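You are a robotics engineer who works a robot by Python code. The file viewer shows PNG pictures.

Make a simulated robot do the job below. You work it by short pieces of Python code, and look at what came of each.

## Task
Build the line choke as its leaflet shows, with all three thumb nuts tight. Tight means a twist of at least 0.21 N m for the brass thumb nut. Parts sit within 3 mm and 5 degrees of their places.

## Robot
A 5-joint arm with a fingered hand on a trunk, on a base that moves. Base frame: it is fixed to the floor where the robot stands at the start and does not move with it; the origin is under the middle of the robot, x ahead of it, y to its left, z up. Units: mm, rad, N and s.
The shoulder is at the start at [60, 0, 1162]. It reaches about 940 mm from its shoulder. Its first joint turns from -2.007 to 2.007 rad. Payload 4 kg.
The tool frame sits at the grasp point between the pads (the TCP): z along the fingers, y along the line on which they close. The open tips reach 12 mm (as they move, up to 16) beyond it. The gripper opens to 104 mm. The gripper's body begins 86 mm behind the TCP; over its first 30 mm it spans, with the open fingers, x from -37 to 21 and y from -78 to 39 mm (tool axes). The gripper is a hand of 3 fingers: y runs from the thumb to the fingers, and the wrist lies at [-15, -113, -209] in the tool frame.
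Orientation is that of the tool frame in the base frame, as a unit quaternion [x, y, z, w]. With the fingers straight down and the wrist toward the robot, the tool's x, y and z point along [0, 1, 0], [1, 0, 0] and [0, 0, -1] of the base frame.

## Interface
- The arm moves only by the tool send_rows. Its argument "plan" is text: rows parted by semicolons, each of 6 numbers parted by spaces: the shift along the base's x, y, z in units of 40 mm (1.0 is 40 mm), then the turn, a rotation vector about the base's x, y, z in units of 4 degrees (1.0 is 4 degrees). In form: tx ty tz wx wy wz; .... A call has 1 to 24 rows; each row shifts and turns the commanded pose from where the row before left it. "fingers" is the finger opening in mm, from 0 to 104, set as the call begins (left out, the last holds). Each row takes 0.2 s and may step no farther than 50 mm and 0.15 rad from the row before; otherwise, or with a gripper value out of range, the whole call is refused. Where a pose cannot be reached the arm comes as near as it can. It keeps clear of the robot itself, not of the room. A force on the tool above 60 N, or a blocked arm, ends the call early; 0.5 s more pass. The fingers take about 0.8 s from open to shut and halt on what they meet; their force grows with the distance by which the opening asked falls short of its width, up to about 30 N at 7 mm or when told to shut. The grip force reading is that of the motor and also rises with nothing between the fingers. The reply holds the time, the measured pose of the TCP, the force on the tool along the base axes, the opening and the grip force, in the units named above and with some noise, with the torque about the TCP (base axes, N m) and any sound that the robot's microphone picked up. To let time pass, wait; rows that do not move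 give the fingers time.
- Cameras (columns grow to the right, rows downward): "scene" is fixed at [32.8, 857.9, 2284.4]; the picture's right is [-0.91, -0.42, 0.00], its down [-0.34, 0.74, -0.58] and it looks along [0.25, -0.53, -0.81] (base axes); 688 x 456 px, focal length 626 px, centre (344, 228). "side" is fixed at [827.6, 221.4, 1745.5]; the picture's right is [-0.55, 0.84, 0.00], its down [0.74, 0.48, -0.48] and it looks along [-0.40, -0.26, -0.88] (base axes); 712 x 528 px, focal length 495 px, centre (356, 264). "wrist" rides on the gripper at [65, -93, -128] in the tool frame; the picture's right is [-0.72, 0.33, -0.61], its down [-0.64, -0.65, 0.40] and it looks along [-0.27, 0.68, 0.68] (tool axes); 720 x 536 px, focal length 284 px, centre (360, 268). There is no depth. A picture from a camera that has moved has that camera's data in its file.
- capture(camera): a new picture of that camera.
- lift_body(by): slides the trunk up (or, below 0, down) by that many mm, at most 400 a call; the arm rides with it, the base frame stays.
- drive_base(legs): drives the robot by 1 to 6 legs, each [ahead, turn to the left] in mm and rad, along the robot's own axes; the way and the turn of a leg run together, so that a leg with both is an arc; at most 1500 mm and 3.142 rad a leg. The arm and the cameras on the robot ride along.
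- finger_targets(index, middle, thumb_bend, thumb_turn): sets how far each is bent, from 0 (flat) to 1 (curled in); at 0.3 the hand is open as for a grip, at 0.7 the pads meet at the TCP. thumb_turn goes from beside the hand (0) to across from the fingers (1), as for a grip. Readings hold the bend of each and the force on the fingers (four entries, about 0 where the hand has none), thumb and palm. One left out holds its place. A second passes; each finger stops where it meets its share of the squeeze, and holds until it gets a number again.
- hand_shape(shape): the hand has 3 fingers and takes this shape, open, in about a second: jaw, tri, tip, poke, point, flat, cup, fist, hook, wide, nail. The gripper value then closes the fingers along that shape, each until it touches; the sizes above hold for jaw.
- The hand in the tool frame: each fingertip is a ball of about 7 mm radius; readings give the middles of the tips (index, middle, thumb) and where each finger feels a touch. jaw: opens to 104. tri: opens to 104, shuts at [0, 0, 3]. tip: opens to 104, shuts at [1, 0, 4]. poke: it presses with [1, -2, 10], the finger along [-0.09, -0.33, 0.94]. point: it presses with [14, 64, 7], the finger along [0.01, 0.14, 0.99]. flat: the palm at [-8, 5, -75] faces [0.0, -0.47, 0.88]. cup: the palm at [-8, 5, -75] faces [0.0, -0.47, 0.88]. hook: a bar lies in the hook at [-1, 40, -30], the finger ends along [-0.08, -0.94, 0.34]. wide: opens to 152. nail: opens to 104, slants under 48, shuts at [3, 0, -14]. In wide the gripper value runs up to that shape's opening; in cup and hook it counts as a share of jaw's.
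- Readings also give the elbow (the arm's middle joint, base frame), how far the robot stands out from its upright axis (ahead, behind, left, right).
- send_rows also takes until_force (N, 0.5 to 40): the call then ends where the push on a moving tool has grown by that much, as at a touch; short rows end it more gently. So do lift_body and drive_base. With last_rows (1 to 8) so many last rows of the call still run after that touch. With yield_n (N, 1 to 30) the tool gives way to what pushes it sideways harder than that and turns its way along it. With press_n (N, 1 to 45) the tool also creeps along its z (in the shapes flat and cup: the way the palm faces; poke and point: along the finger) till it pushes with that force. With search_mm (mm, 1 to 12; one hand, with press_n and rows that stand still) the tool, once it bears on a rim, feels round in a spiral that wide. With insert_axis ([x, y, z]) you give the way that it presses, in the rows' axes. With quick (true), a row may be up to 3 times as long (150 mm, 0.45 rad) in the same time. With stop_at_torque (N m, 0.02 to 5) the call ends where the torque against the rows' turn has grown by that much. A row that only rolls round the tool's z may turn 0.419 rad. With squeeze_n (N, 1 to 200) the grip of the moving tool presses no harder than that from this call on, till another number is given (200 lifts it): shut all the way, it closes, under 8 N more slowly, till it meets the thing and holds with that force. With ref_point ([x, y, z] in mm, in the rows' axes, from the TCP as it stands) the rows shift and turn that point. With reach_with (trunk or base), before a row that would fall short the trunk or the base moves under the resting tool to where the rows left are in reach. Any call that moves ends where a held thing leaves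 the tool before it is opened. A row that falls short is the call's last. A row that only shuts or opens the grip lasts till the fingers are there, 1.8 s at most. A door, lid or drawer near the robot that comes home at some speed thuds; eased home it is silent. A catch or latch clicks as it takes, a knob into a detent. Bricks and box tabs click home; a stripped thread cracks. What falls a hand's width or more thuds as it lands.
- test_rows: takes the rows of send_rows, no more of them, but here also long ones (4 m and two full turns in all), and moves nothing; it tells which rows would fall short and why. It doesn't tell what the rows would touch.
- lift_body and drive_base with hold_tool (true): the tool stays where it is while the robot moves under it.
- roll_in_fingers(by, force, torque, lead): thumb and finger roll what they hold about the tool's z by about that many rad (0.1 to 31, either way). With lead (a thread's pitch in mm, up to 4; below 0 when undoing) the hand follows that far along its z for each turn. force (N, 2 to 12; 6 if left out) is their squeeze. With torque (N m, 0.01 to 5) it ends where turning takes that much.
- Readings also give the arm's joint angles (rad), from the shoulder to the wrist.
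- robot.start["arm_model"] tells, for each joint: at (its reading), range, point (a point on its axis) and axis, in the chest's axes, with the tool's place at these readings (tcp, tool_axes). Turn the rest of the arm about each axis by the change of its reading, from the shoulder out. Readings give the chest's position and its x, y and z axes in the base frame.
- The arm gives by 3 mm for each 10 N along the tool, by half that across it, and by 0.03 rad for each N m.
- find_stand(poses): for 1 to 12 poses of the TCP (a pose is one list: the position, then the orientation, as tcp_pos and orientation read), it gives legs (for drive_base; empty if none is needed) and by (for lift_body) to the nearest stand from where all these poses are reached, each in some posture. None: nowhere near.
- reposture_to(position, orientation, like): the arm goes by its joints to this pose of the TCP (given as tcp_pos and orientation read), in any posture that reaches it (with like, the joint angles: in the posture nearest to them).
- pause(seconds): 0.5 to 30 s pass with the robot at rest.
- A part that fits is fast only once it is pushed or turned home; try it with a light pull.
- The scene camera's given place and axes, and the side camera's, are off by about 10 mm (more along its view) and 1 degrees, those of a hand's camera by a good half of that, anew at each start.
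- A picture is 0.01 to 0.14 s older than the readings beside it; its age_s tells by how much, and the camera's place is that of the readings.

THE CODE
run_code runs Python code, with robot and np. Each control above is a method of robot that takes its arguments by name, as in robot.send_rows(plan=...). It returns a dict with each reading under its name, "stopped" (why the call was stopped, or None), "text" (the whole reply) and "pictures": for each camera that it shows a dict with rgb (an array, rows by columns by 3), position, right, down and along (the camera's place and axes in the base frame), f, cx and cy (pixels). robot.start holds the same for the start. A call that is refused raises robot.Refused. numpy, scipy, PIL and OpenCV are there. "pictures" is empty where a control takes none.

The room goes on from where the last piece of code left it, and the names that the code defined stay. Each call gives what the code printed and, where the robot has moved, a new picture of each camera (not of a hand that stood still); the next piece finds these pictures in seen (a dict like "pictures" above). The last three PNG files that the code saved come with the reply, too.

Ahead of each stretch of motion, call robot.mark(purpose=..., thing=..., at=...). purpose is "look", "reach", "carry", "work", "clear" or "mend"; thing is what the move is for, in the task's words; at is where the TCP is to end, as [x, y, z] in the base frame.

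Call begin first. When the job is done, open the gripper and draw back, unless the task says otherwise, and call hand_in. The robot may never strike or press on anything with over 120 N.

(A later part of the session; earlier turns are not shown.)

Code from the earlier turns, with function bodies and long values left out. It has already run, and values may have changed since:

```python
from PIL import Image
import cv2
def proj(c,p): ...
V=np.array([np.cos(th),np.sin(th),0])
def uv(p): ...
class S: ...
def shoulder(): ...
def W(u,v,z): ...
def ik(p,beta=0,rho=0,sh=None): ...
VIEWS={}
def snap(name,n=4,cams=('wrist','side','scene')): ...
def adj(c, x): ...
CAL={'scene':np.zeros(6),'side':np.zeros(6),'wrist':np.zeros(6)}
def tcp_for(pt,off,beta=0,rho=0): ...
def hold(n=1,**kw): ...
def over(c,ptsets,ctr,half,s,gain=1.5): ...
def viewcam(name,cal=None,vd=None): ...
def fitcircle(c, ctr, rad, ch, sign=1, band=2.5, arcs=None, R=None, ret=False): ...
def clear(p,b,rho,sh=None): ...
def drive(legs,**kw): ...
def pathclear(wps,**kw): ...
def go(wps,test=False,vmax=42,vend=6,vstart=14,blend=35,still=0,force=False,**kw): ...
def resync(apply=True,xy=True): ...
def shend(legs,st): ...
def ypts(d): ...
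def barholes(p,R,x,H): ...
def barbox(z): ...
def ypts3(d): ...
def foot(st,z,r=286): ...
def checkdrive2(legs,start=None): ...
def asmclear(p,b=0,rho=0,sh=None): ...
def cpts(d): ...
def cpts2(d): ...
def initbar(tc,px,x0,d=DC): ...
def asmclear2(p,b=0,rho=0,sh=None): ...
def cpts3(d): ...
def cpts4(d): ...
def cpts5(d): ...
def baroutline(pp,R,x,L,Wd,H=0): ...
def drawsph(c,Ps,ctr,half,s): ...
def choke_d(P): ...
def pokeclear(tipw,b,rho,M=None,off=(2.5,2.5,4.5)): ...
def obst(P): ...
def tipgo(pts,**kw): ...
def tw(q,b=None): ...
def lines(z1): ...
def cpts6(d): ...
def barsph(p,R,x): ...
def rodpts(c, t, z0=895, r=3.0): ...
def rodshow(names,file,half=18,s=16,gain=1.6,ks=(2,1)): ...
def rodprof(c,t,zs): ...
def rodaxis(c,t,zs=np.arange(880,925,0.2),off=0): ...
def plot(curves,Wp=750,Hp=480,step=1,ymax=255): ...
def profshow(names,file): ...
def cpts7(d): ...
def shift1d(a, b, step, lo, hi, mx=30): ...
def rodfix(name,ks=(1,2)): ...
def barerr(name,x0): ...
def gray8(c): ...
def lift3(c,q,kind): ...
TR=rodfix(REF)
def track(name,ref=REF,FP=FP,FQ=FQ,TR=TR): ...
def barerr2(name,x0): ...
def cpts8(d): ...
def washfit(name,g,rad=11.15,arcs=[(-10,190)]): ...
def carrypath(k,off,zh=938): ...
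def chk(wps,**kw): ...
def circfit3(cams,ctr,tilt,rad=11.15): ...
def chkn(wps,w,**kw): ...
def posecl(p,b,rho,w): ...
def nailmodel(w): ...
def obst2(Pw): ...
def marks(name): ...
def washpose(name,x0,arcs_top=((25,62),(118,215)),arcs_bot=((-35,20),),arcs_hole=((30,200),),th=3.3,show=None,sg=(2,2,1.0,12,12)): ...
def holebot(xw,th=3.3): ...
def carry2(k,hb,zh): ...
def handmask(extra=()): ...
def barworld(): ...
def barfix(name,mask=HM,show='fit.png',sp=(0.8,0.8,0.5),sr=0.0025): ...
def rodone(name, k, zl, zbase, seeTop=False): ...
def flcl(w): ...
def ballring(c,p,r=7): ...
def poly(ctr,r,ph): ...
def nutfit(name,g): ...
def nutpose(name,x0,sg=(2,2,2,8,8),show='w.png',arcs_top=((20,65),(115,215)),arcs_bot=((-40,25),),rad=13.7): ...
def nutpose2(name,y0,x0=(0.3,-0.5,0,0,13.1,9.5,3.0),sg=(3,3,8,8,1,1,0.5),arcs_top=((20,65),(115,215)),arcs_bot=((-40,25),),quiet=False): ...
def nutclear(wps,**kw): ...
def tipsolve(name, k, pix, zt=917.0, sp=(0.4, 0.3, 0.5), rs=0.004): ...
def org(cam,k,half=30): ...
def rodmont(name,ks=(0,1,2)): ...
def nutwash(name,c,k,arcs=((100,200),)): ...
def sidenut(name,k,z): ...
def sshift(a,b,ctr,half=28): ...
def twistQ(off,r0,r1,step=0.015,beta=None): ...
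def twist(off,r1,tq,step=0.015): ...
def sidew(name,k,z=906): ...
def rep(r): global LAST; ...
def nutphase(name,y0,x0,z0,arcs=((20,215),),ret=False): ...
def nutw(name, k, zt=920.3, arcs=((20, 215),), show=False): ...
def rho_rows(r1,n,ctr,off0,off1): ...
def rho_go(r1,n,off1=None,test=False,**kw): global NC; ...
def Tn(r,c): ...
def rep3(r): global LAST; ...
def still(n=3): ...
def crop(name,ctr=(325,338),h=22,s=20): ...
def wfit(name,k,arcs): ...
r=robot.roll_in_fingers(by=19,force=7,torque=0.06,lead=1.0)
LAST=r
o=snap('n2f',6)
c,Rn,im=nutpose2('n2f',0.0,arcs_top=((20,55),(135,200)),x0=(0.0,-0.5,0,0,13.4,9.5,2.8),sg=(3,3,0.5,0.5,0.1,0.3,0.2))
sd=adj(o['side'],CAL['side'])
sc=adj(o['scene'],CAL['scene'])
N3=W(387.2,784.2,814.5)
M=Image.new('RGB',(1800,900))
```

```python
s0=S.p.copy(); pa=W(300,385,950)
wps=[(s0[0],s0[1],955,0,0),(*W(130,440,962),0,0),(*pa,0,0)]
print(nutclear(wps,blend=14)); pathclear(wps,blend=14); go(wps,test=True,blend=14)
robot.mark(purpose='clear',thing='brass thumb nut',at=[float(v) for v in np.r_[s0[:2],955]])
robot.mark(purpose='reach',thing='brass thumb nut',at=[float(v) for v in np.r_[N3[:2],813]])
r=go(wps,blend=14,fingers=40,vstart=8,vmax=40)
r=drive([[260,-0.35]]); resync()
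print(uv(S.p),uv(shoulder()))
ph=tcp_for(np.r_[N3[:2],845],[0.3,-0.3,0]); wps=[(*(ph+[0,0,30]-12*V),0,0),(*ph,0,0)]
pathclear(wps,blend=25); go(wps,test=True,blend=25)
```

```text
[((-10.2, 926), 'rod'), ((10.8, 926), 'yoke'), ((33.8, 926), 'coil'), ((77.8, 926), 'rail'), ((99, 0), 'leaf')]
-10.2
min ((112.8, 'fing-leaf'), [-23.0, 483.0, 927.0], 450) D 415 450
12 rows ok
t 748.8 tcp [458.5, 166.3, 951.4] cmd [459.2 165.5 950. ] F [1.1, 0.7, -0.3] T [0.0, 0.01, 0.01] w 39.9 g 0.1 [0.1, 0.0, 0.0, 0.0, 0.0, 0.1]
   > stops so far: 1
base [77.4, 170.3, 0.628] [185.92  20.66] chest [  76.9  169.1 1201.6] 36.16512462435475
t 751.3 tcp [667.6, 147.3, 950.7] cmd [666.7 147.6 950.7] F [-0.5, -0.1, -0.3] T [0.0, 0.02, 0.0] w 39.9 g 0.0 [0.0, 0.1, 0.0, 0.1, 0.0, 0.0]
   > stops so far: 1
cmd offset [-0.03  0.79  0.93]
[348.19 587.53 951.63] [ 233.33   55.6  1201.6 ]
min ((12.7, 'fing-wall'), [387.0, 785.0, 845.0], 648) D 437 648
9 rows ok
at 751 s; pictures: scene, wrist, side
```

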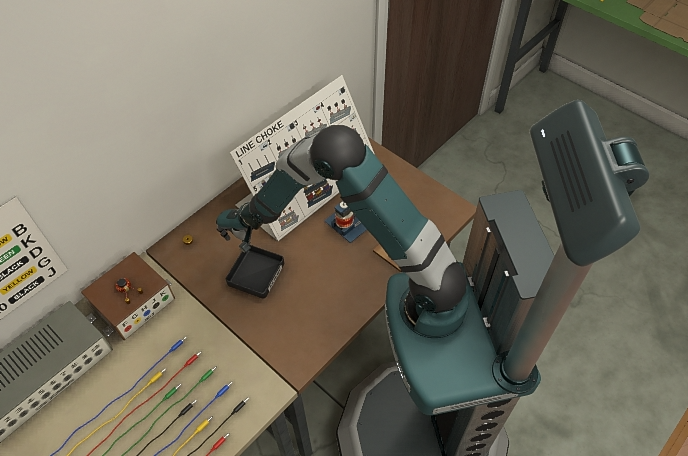

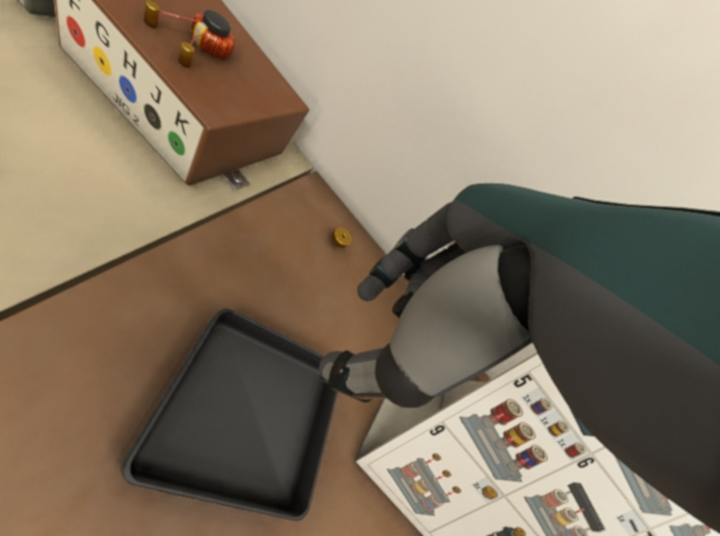

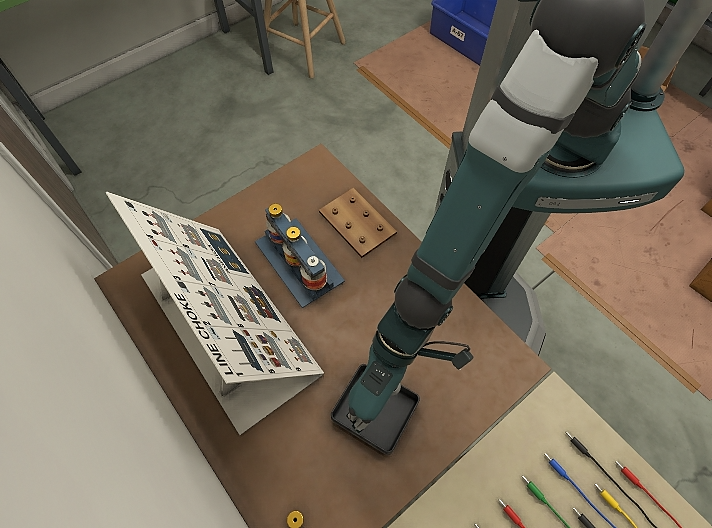

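```python
o=snap('n3a',4); cam=viewcam('n3a')[0]; ctr,rr,e=fitcircle(cam,N3,13.4,(0.3,0.5,-0.8),arcs=[(0,180)],band=5); print(uv(ctr),rr,e,proj(cam,N3))
assert np.linalg.norm(ctr-N3)<7
r=go(wps,blend=25,vmax=36)
o=snap('n3b',5); off=nutfit('n3b',N3); print(r['fingertips'])
cam=viewcam('n3b')[0]; over(cam,[N3[None]],N3,40,9,1.4).save('w.png')
```

```text
[385.07 781.38 814.5 ] 13.137113232171222 0.11520258873679001 [343.19 234.25]
t 753.3 tcp [867.3, 122.8, 845.1] cmd [865.9 124.1 845. ] F [0.5, -0.7, -0.5] T [0.02, -0.05, 0.01] w 39.9 g 0.1 [0.0, 0.0, 0.0, 0.1, 0.0, 0.0]
   > stops so far: 1
n3b hole [386.9  783.69 814.5 ] 2.78 rim [387.   783.58 814.5 ] 13.57 0.09 tool [ 1.22 -1.82 29.61] pp [386.1  785.5  844.12]
[[0.2, 27.9, 3.9], [-9.0, -2.7, -47.8], [-0.2, -27.6, 2.8]]
at 753 s; pictures: scene, wrist, side, w.png
```

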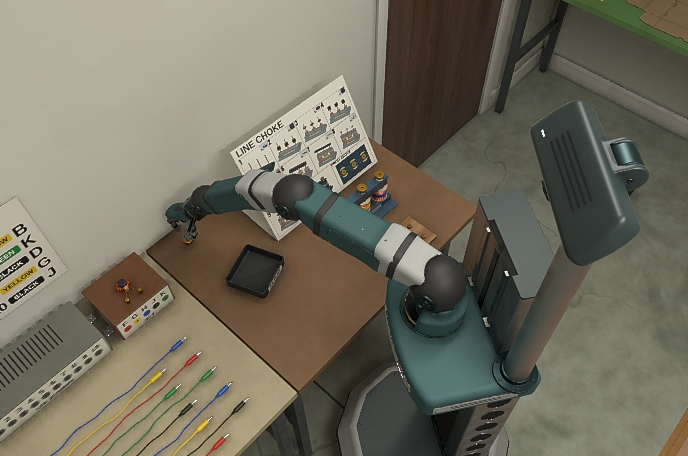

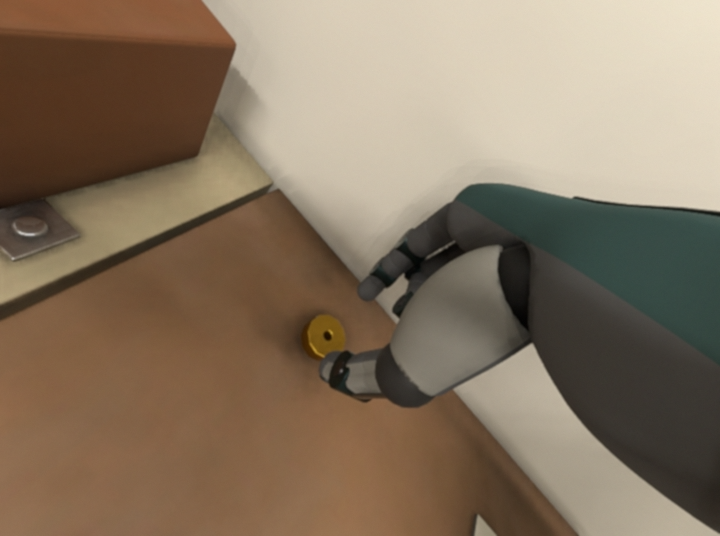

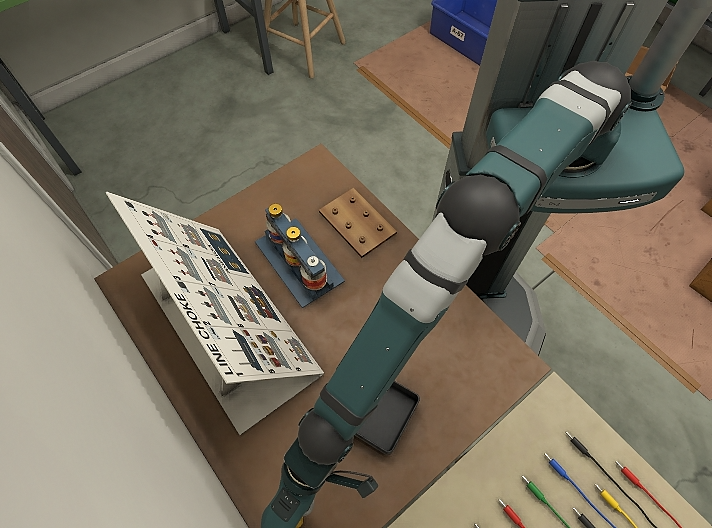

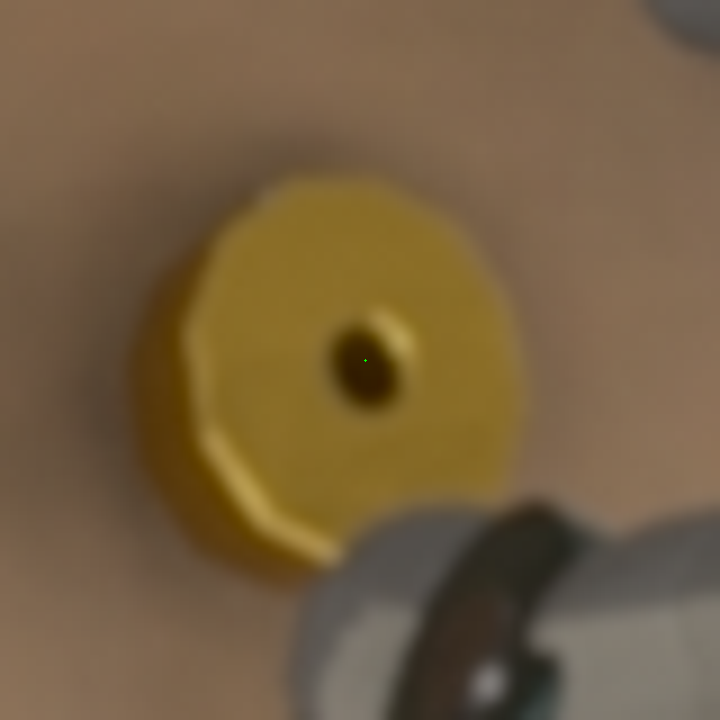

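```python
p=S.p+S.R@np.array([0.8,-1.3,0]); p[2]=813.8
r=go([(p[0],p[1],828,0,0),(*p,0,0)],vmax=14,vstart=8,vend=4,blend=6,fingers=37)
r=hold(1,fingers=0,squeeze_n=7); print(r['fingertips'])
robot.mark(purpose='carry',thing='brass thumb nut',at=[float(v) for v in np.r_[TR[2][:2],924]])
r=go([(p[0],p[1],831,0,0)],vmax=8,vstart=5,vend=5); print(r['fingertips'])
o=snap('n3c',5); c,Rn,im=nutpose2('n3c',0.0,x0=(0.3,-1.5,0,0,13.4,9.5,2.8),sg=(3,3,8,8,0.1,0.3,0.2)); im.save('w.png')
HB=np.array([0.3,0.0,13.0]); pt=tcp_for(np.r_[TR[2][:2],945],np.r_[HB[:2],0])
wps=[(*W(380,745,885),0,0),(*W(340,520,950),0,0),(*W(180,480,952),0,0),(*pt,0,0)]
print(nutclear(wps,blend=60)); pathclear(wps,blend=60); go(wps,test=True,blend=60)
```

```text
t 754.4 tcp [865.3, 124.2, 815.6] cmd [864.8 125.  813.8] F [0.9, -0.4, 0.2] T [0.02, -0.02, -0.01] w 37.7 g 0.0 [0.1, 0.0, 0.0, 0.1, 0.0, 0.0]
   > stops so far: 1
t 755.9 tcp [865.3, 124.2, 816.0] cmd [864.8 125.  813.8] F [-0.1, -0.4, 0.2] T [-0.01, -0.01, -0.01] w 22.0 g 7.4 [6.2, 0.0, 0.0, 0.0, 6.3, 0.1]
   > mean force: [-0.02, -0.28, 0.05]
   > touch: [[-0.3, 13.3, 3.5], -, [1.0, -15.0, 2.2]]
   > stops so far: 1
[[-0.1, 16.6, 4.1], [-7.6, -4.2, -52.1], [0.1, -20.3, 2.5]]
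t 756.9 tcp [865.8, 124.7, 831.2] cmd [864.8 125.  831. ] F [-0.6, 0.1, -1.4] T [0.01, 0.02, -0.02] w 21.8 g 6.6 [6.0, 0.0, 0.1, 0.0, 6.2, 0.0]
   > touch: [[-0.9, 13.1, 4.2], -, [0.8, -15.5, 4.0]]
   > stops so far: 1
[[-0.1, 16.6, 4.1], [-7.5, -2.8, -57.6], [0.1, -20.3, 2.5]]
n3c nut x,z,tiltx,tilty,rad,h,rh [-0.18  1.66  3.4  -2.72 13.04  9.51  2.34] sd [0.08 0.09 0.72 0.51 0.07 0.17 0.06] med 0.2
[((9.0, 945), 'rod'), ((30.0, 945), 'yoke'), ((53.0, 945), 'coil'), ((97.0, 945), 'rail'), ((99, 0), 'leaf')]
9.0
min ((17.0, 'fing-wall'), [387.0, 780.0, 835.0], 647) D 321 647
17 rows ok
at 757 s; pictures: scene, wrist, side, w.png
```

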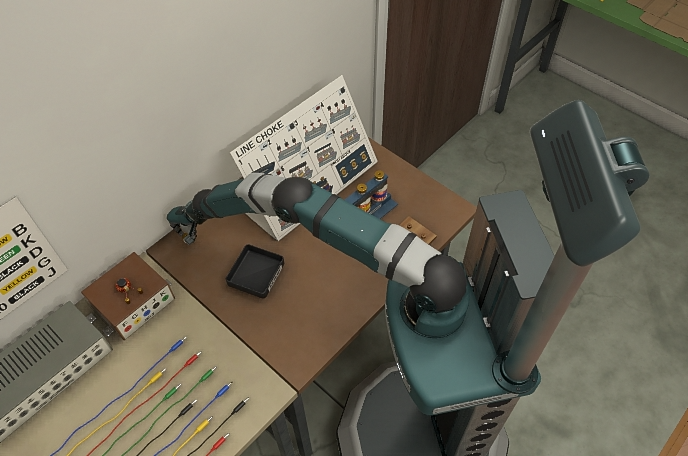

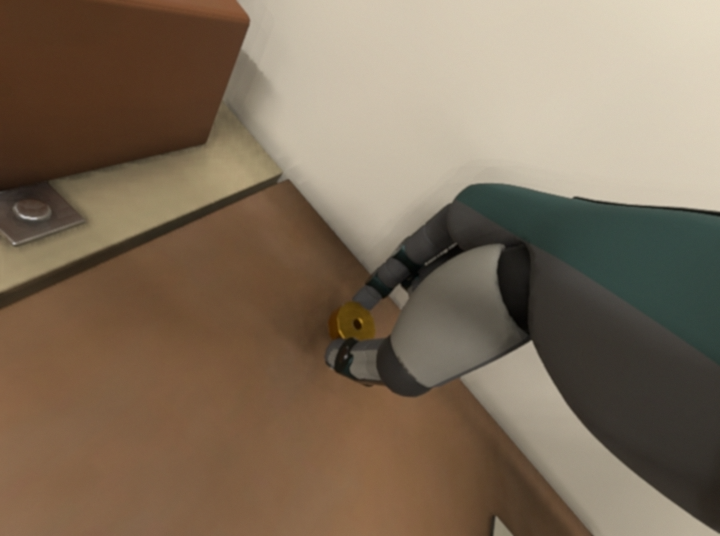

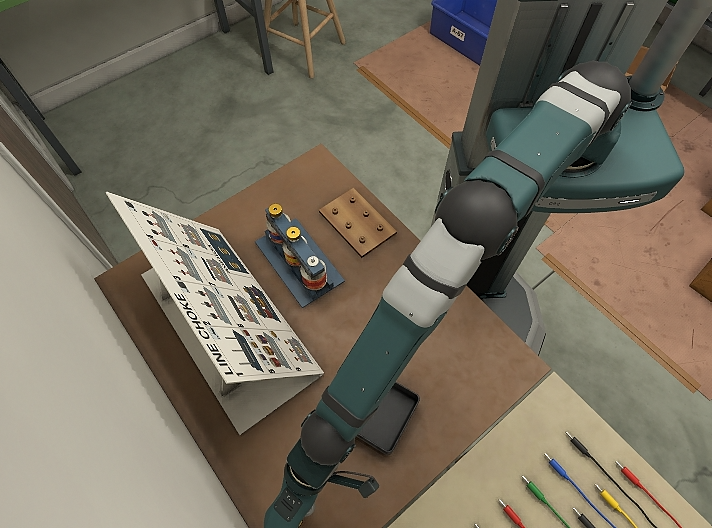

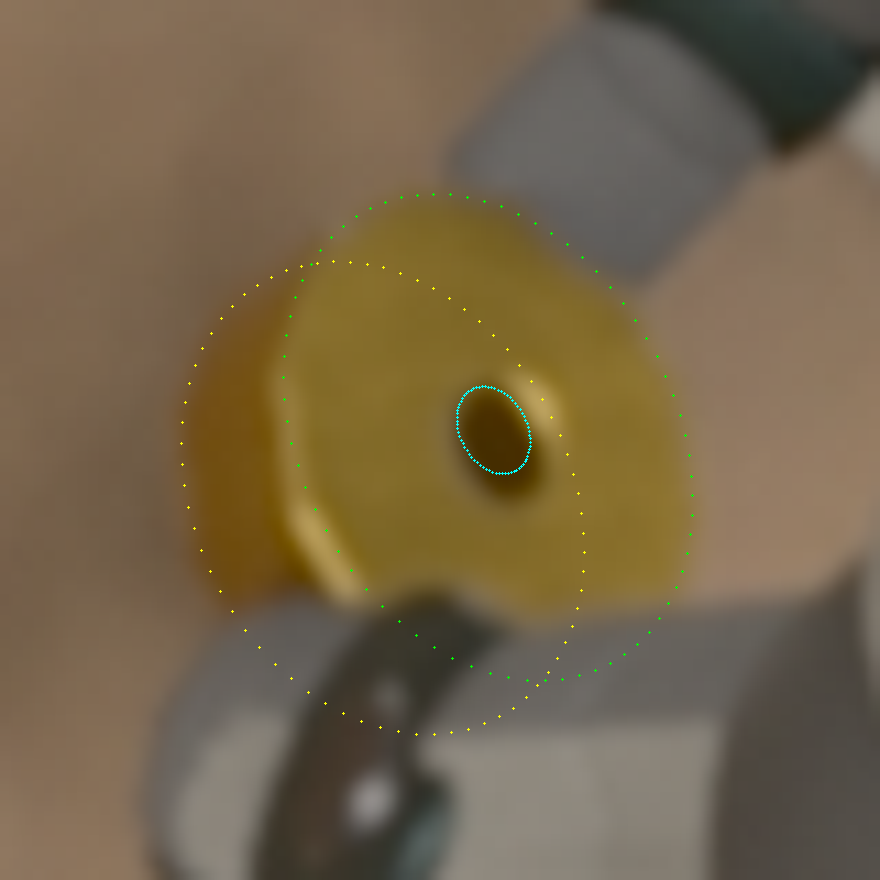

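```python
for y0 in (-0.8,-1.5):
    c,Rn,im=nutpose2('n3c',y0,arcs_top=((20,55),(135,200)),x0=(0.3,0.5,0,0,13.4,9.5,2.8),sg=(3,3,8,8,0.1,0.3,0.1))
im.save('w.png')
```

```text
n3c nut x,z,tiltx,tilty,rad,h,rh [-0.35  1.48 -0.17 -0.66 13.36  8.83  2.78] sd [0.08 0.11 1.24 0.61 0.07 0.22 0.06] med 0.3
n3c nut x,z,tiltx,tilty,rad,h,rh [ 0.12  0.53  0.09 -0.49 13.3   8.69  2.77] sd [0.08 0.11 1.27 0.64 0.08 0.23 0.06] med 0.3
at 757 s; pictures: w.png
```

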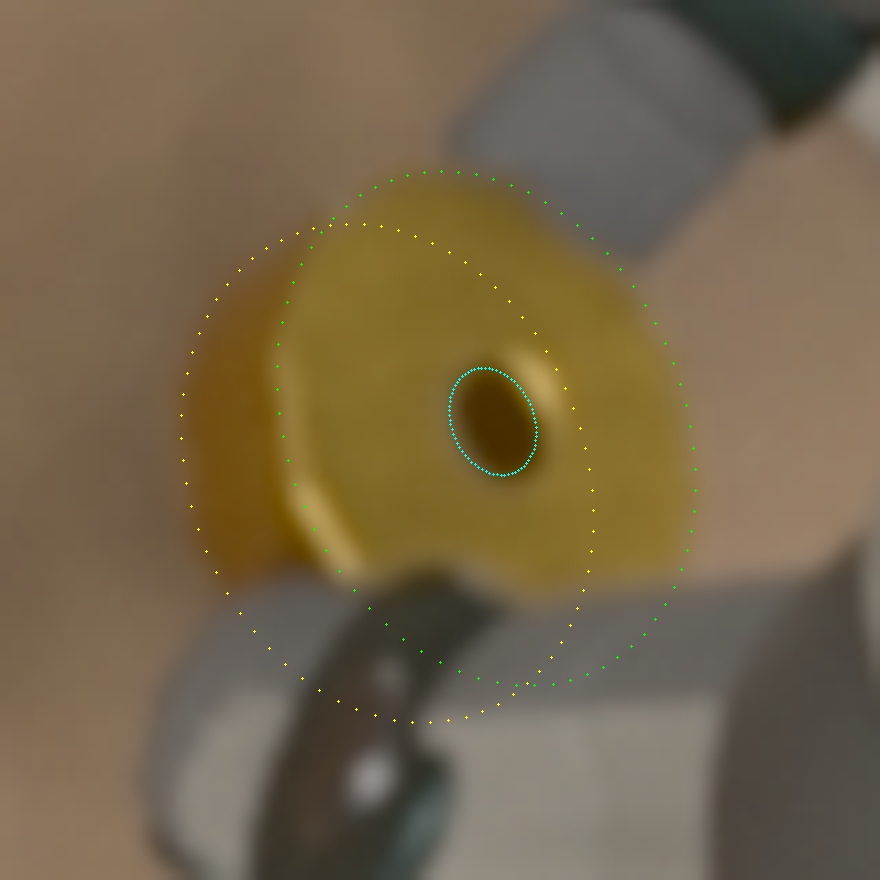

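```python
HB=np.array([0.0,-1.3,15.3]); pt=tcp_for(np.r_[TR[2][:2],947.5],np.r_[HB[:2],0])
wps=[(*W(380,745,885),0,0),(*W(340,520,950),0,0),(*W(180,480,954),0,0),(*pt,0,0)]
r=go(wps,blend=60,vmax=34,vstart=8); print(r['fingertips'])
o=snap('n3d',6); c,Rn,im=nutpose2('n3d',-1.3,arcs_top=((20,55),(135,200)),x0=(0.0,0.7,0,0,13.4,9.5,2.8),sg=(3,3,8,8,0.1,0.3,0.1)); im.save('w.png')
cam=rodmont('n3d'); crop('n3d').save('b.png')
```

```text
t 761.5 tcp [476.4, -105.9, 945.9] cmd [ 477.3 -107.2  947.5] F [-0.4, -0.1, -0.9] T [0.0, -0.01, 0.03] w 21.5 g 6.7 [5.8, 0.0, 0.0, 0.1, 5.7, 0.0]
   > touch: [[-0.7, 12.4, 3.9], -, [0.5, -13.7, 2.7]]
   > stops so far: 1
[[-0.1, 16.6, 4.1], [-8.2, -2.3, -57.7], [0.1, -20.3, 2.5]]
n3d nut x,z,tiltx,tilty,rad,h,rh [-0.23  0.29  3.55  0.8  13.5   9.32  2.87] sd [0.07 0.08 0.87 0.5  0.08 0.15 0.05] med 0.15
[ 476.71 -106.49  946.27] [ 477.26 -107.2   947.5 ]
at 761 s; pictures: scene, wrist, side, w.png, a.png, b.png
```

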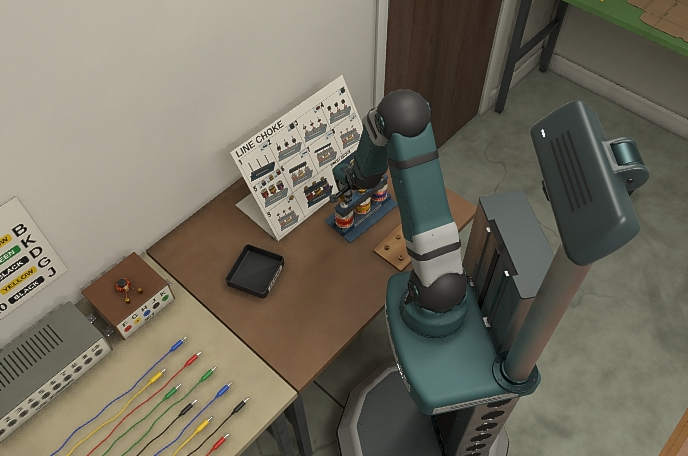

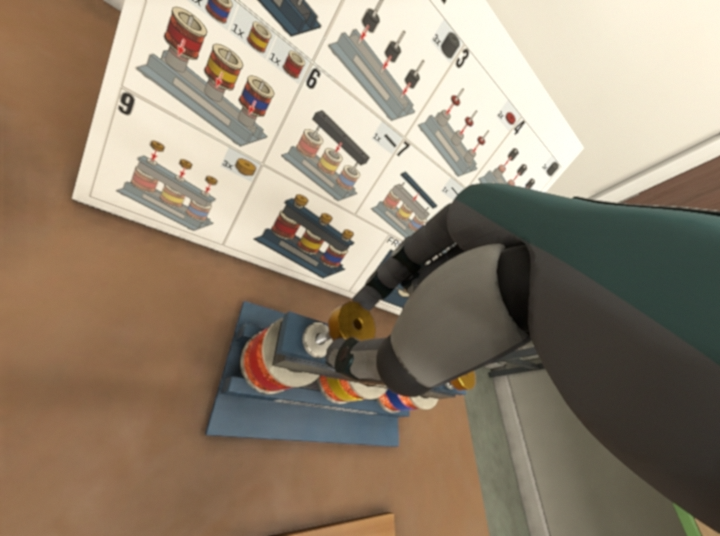

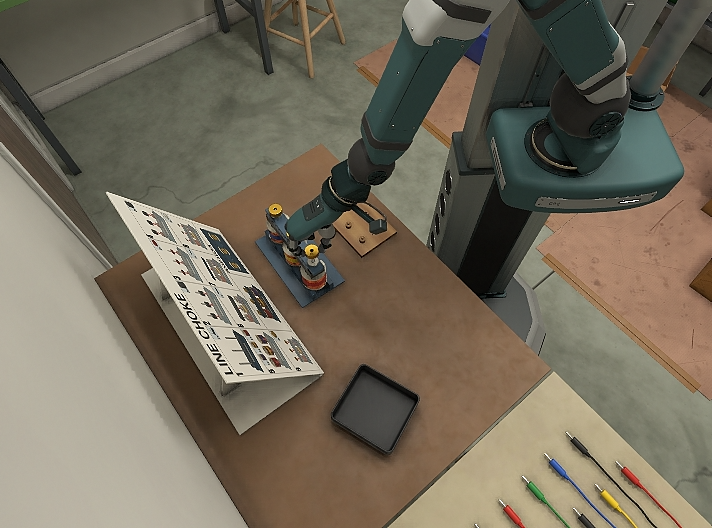

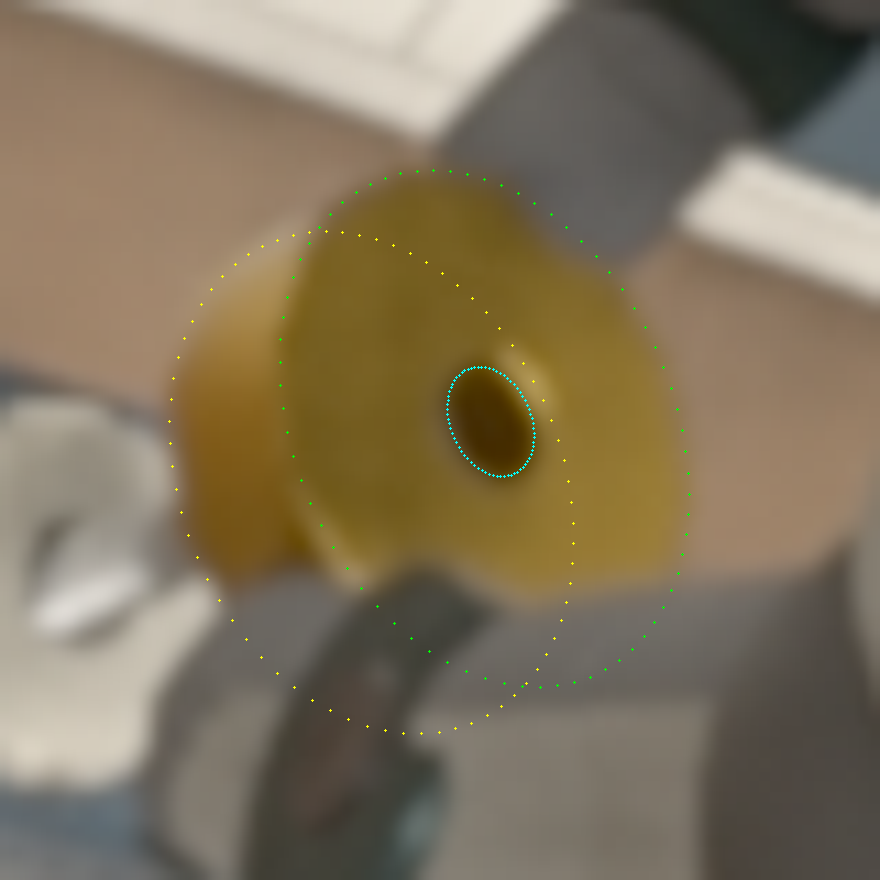

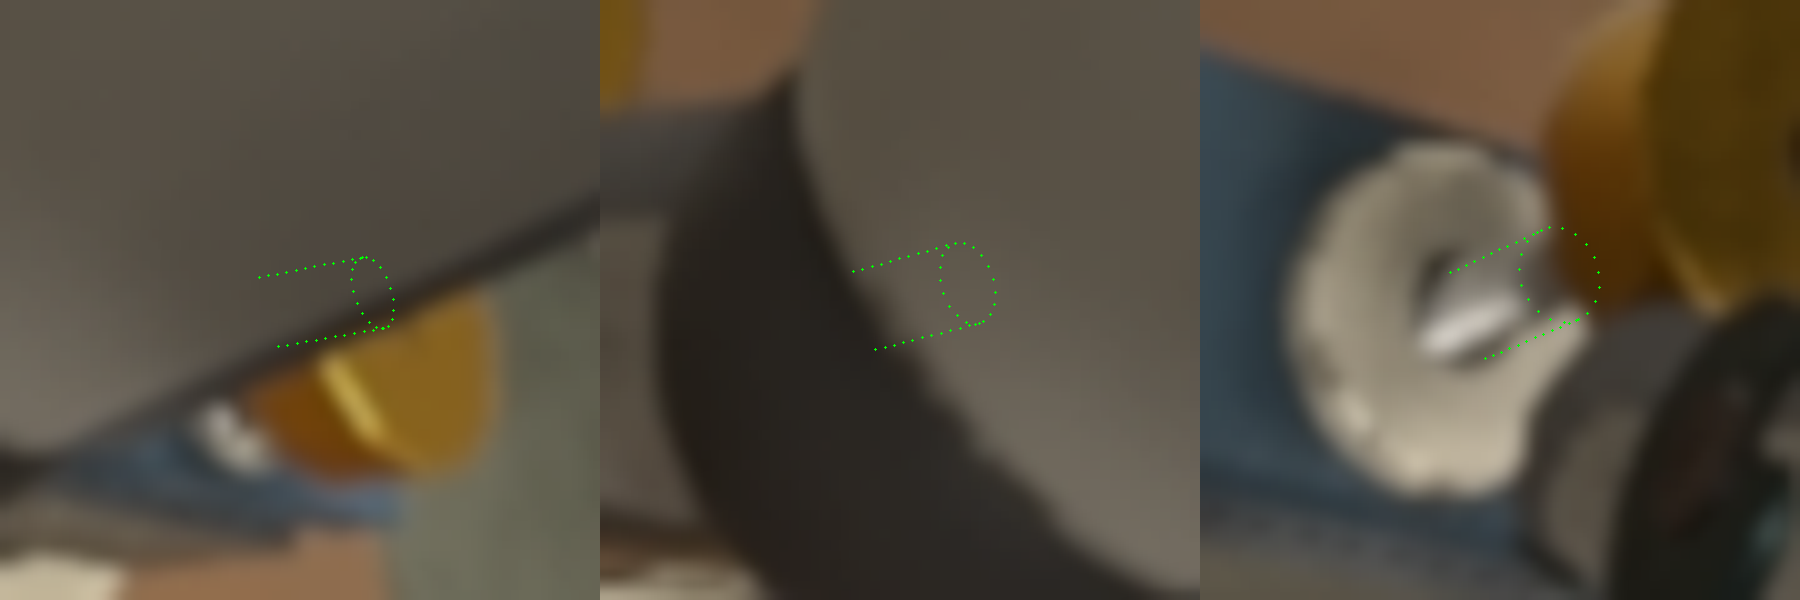

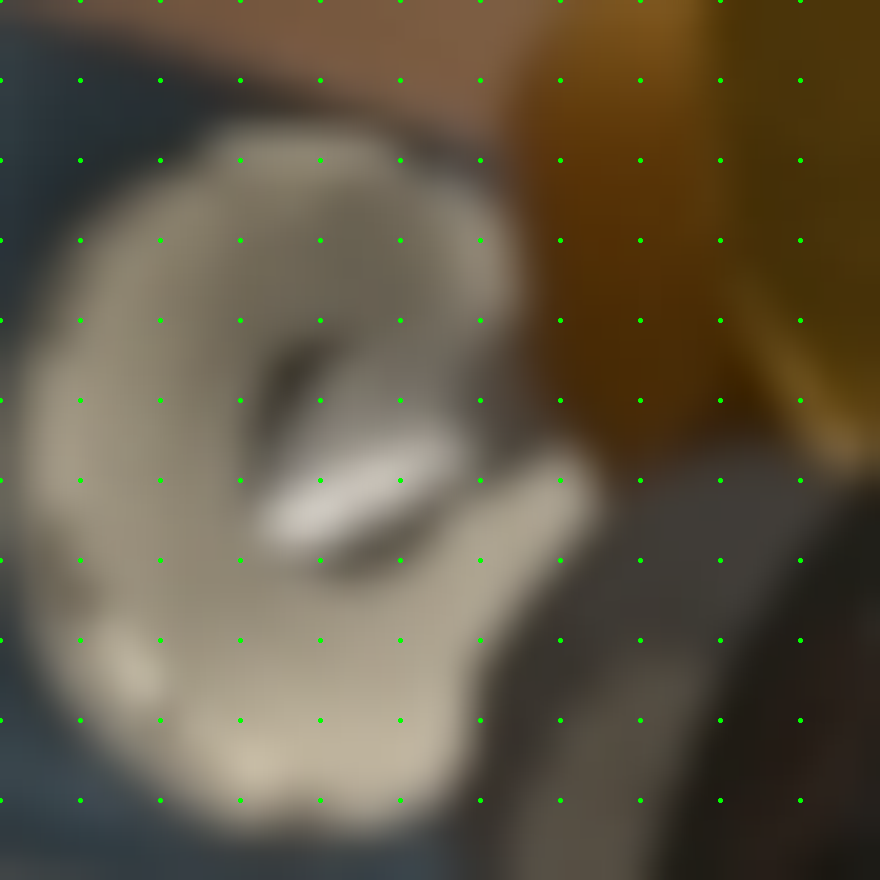

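```python
p=S.p+S.R@np.array([0.2,0.0,0])+[0,0,-12.6]
r=go([(*p,0,0)],vmax=7,vstart=5,vend=3); print(r['fingertips'])
o=snap('n3e',6); c,Rn,im=nutpose2('n3e',-1.3,arcs_top=((20,55),(135,200)),x0=(0.0,0.7,0,0,13.4,9.5,2.8),sg=(3,3,8,8,0.1,0.3,0.1))
cam=rodmont('n3e',(2,))
for nm in ('n3d','n3e'): wfit(nm,2,[(120,250)])
M=Image.new('RGB',(1760,880)); M.paste(crop('n2d',(330,332)),(0,0)); M.paste(crop('n3e',(330,332)),(880,0)); M.save('b.png')
```

```text
t 762.5 tcp [476.1, -107.8, 934.5] cmd [ 477.4 -107.1  934.9] F [-0.8, 0.1, -0.8] T [-0.01, 0.01, 0.02] w 21.5 g 6.5 [5.8, 0.0, 0.0, 0.1, 5.7, 0.1]
   > touch: [[0.9, 13.5, 4.1], -, [0.7, -14.1, 3.6]]
   > stops so far: 1
[[-0.1, 16.6, 4.1], [-8.2, -2.3, -57.7], [0.1, -20.3, 2.5]]
n3e nut x,z,tiltx,tilty,rad,h,rh [-0.23  0.35  3.3   0.09 13.36  9.23  2.86] sd [0.07 0.08 0.99 0.61 0.07 0.2  0.05] med 0.2
[ 475.93 -107.72  934.61] [ 477.39 -107.05  934.9 ]
n3d 2 [ 0.77 -0.82  0.  ] 11.51 0.14 tool [ 0.33 -1.78 40.26]
n3e 2 [ 0.86 -0.75  0.  ] 11.23 0.08 tool [ 1.83 -1.96 28.59]
at 763 s; pictures: scene, wrist, side, a.png, b.png
```

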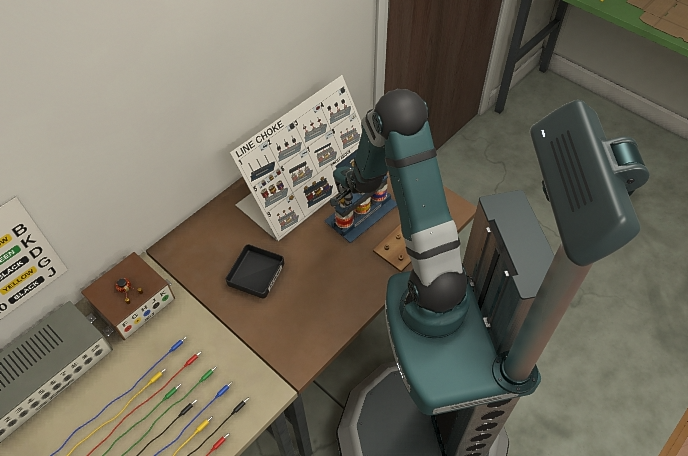

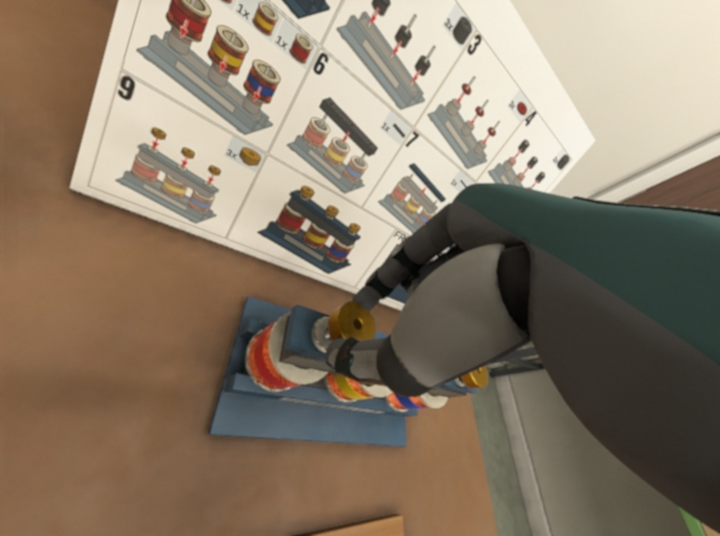

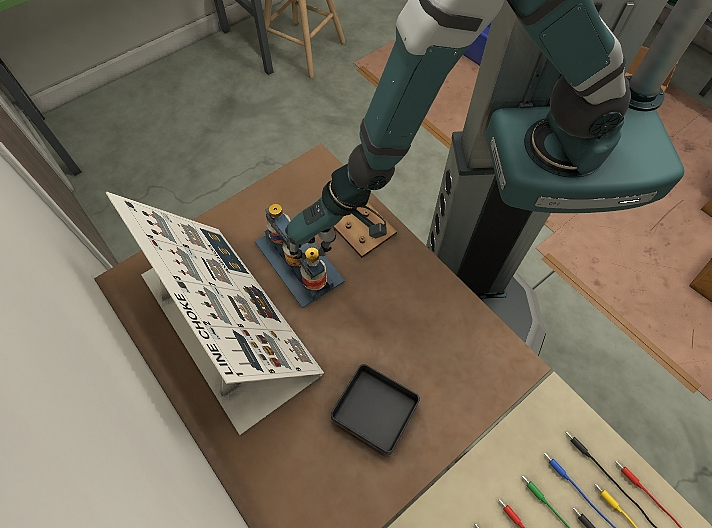

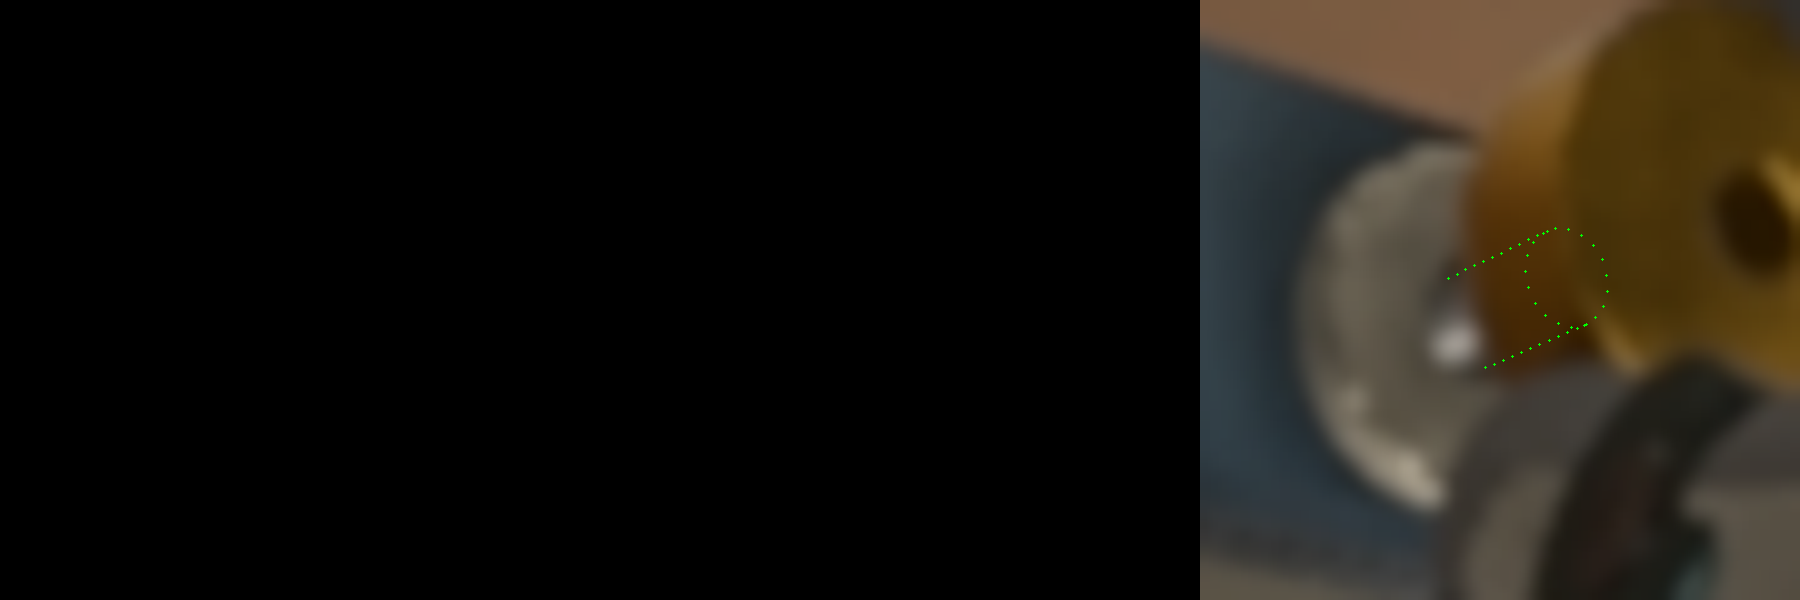

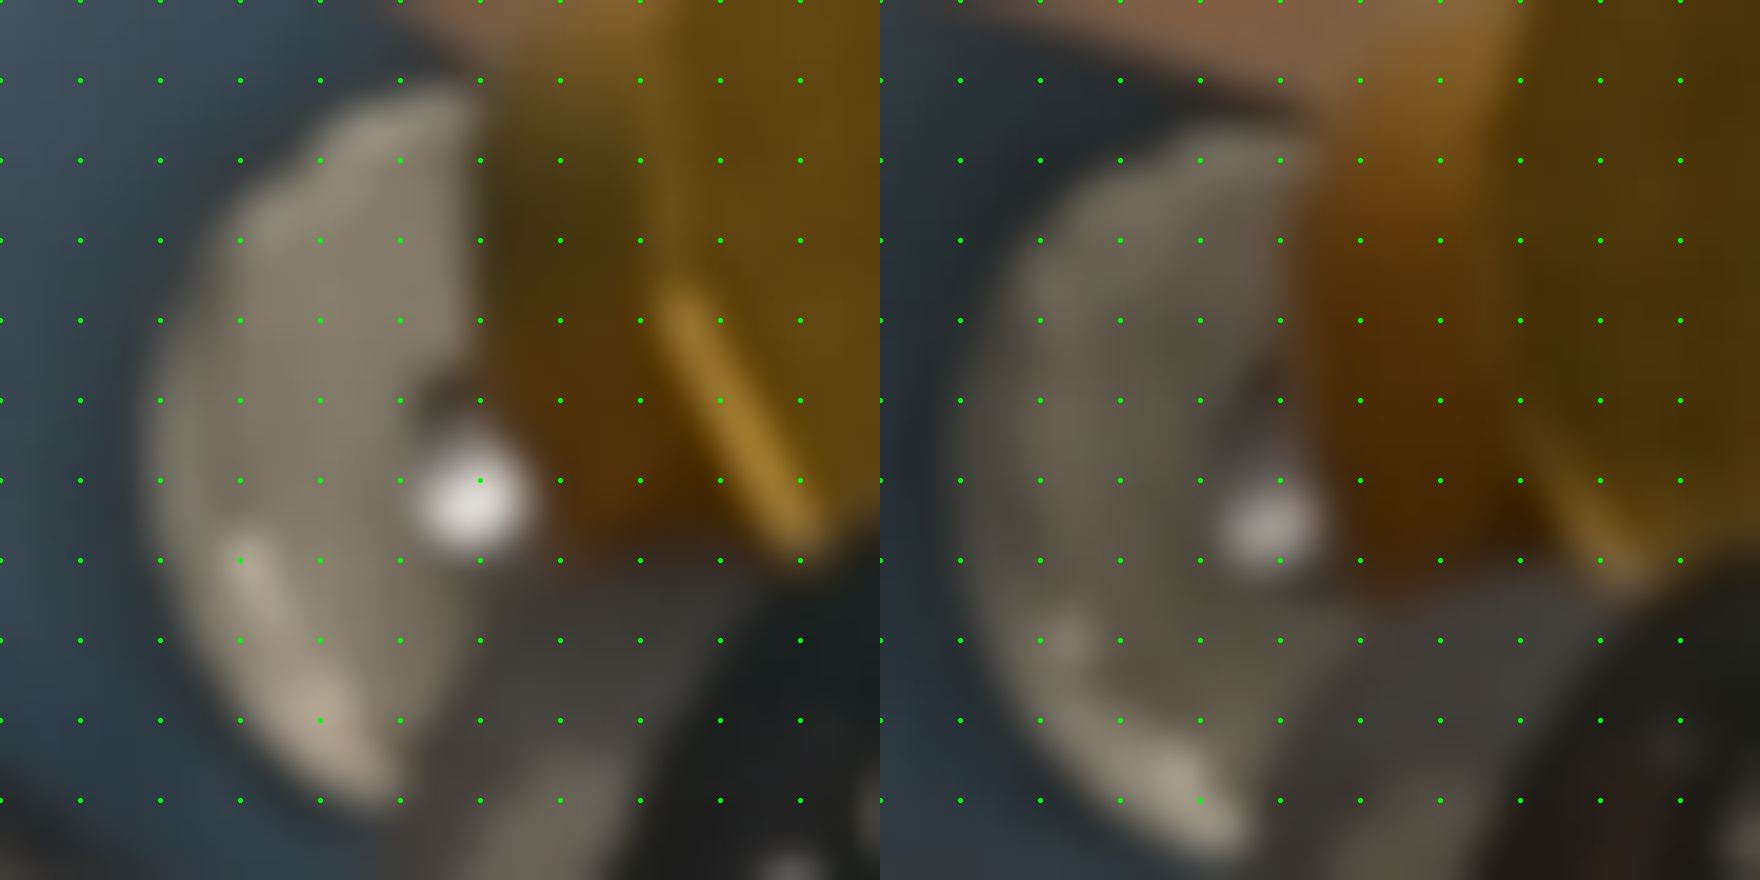

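```python
p=S.p+S.R@np.array([1.1,0.3,0])+[0,0,-1.3]
r=go([(*p,0,0)],vmax=2,vstart=2,vend=2)
o=snap('n3f',6)
for nm in ('n3e','n3f'): wfit(nm,2,[(120,250)])
def flow(a,b,box):
    A=np.asarray(VIEWS[a]['wrist']['rgb'],np.float32).mean(2); B=np.asarray(VIEWS[b]['wrist']['rgb'],np.float32).mean(2); x0,y0,x1,y1=box
    w=np.eye(2,3,dtype=np.float32); cc,w=cv2.findTransformECC(A[y0:y1,x0:x1],B[y0:y1,x0:x1],w,cv2.MOTION_TRANSLATION,(3,100,1e-6),None,3); return w[:,2].round(2),round(cc,3)
print(flow('n3e','n3f',(275,305,324,362)))
M=Image.new('RGB',(1760,880)); M.paste(crop('n3e',(330,332)),(0,0)); M.paste(crop('n3f',(330,332)),(880,0)); M.save('b.png')
```

```text
t 763.1 tcp [477.4, -107.2, 932.8] cmd [ 478.4 -106.5  933.6] F [-1.1, 0.4, -1.1] T [-0.03, 0.01, -0.02] w 21.5 g 6.4 [5.9, 0.0, 0.1, 0.1, 5.8, 0.0]
   > touch: [[0.4, 13.7, 3.6], -, [1.4, -14.3, 4.0]]
   > stops so far: 1
n3e 2 [ 0.86 -0.75  0.  ] 11.23 0.08 tool [ 1.83 -1.96 28.59]
n3f 2 [ 1.03 -1.14  0.  ] 11.06 0.09 tool [-0.1  -3.17 26.75]
(array([3.2, 2.9], dtype=float32), 0.94)
at 763 s; pictures: scene, wrist, side, b.png
```

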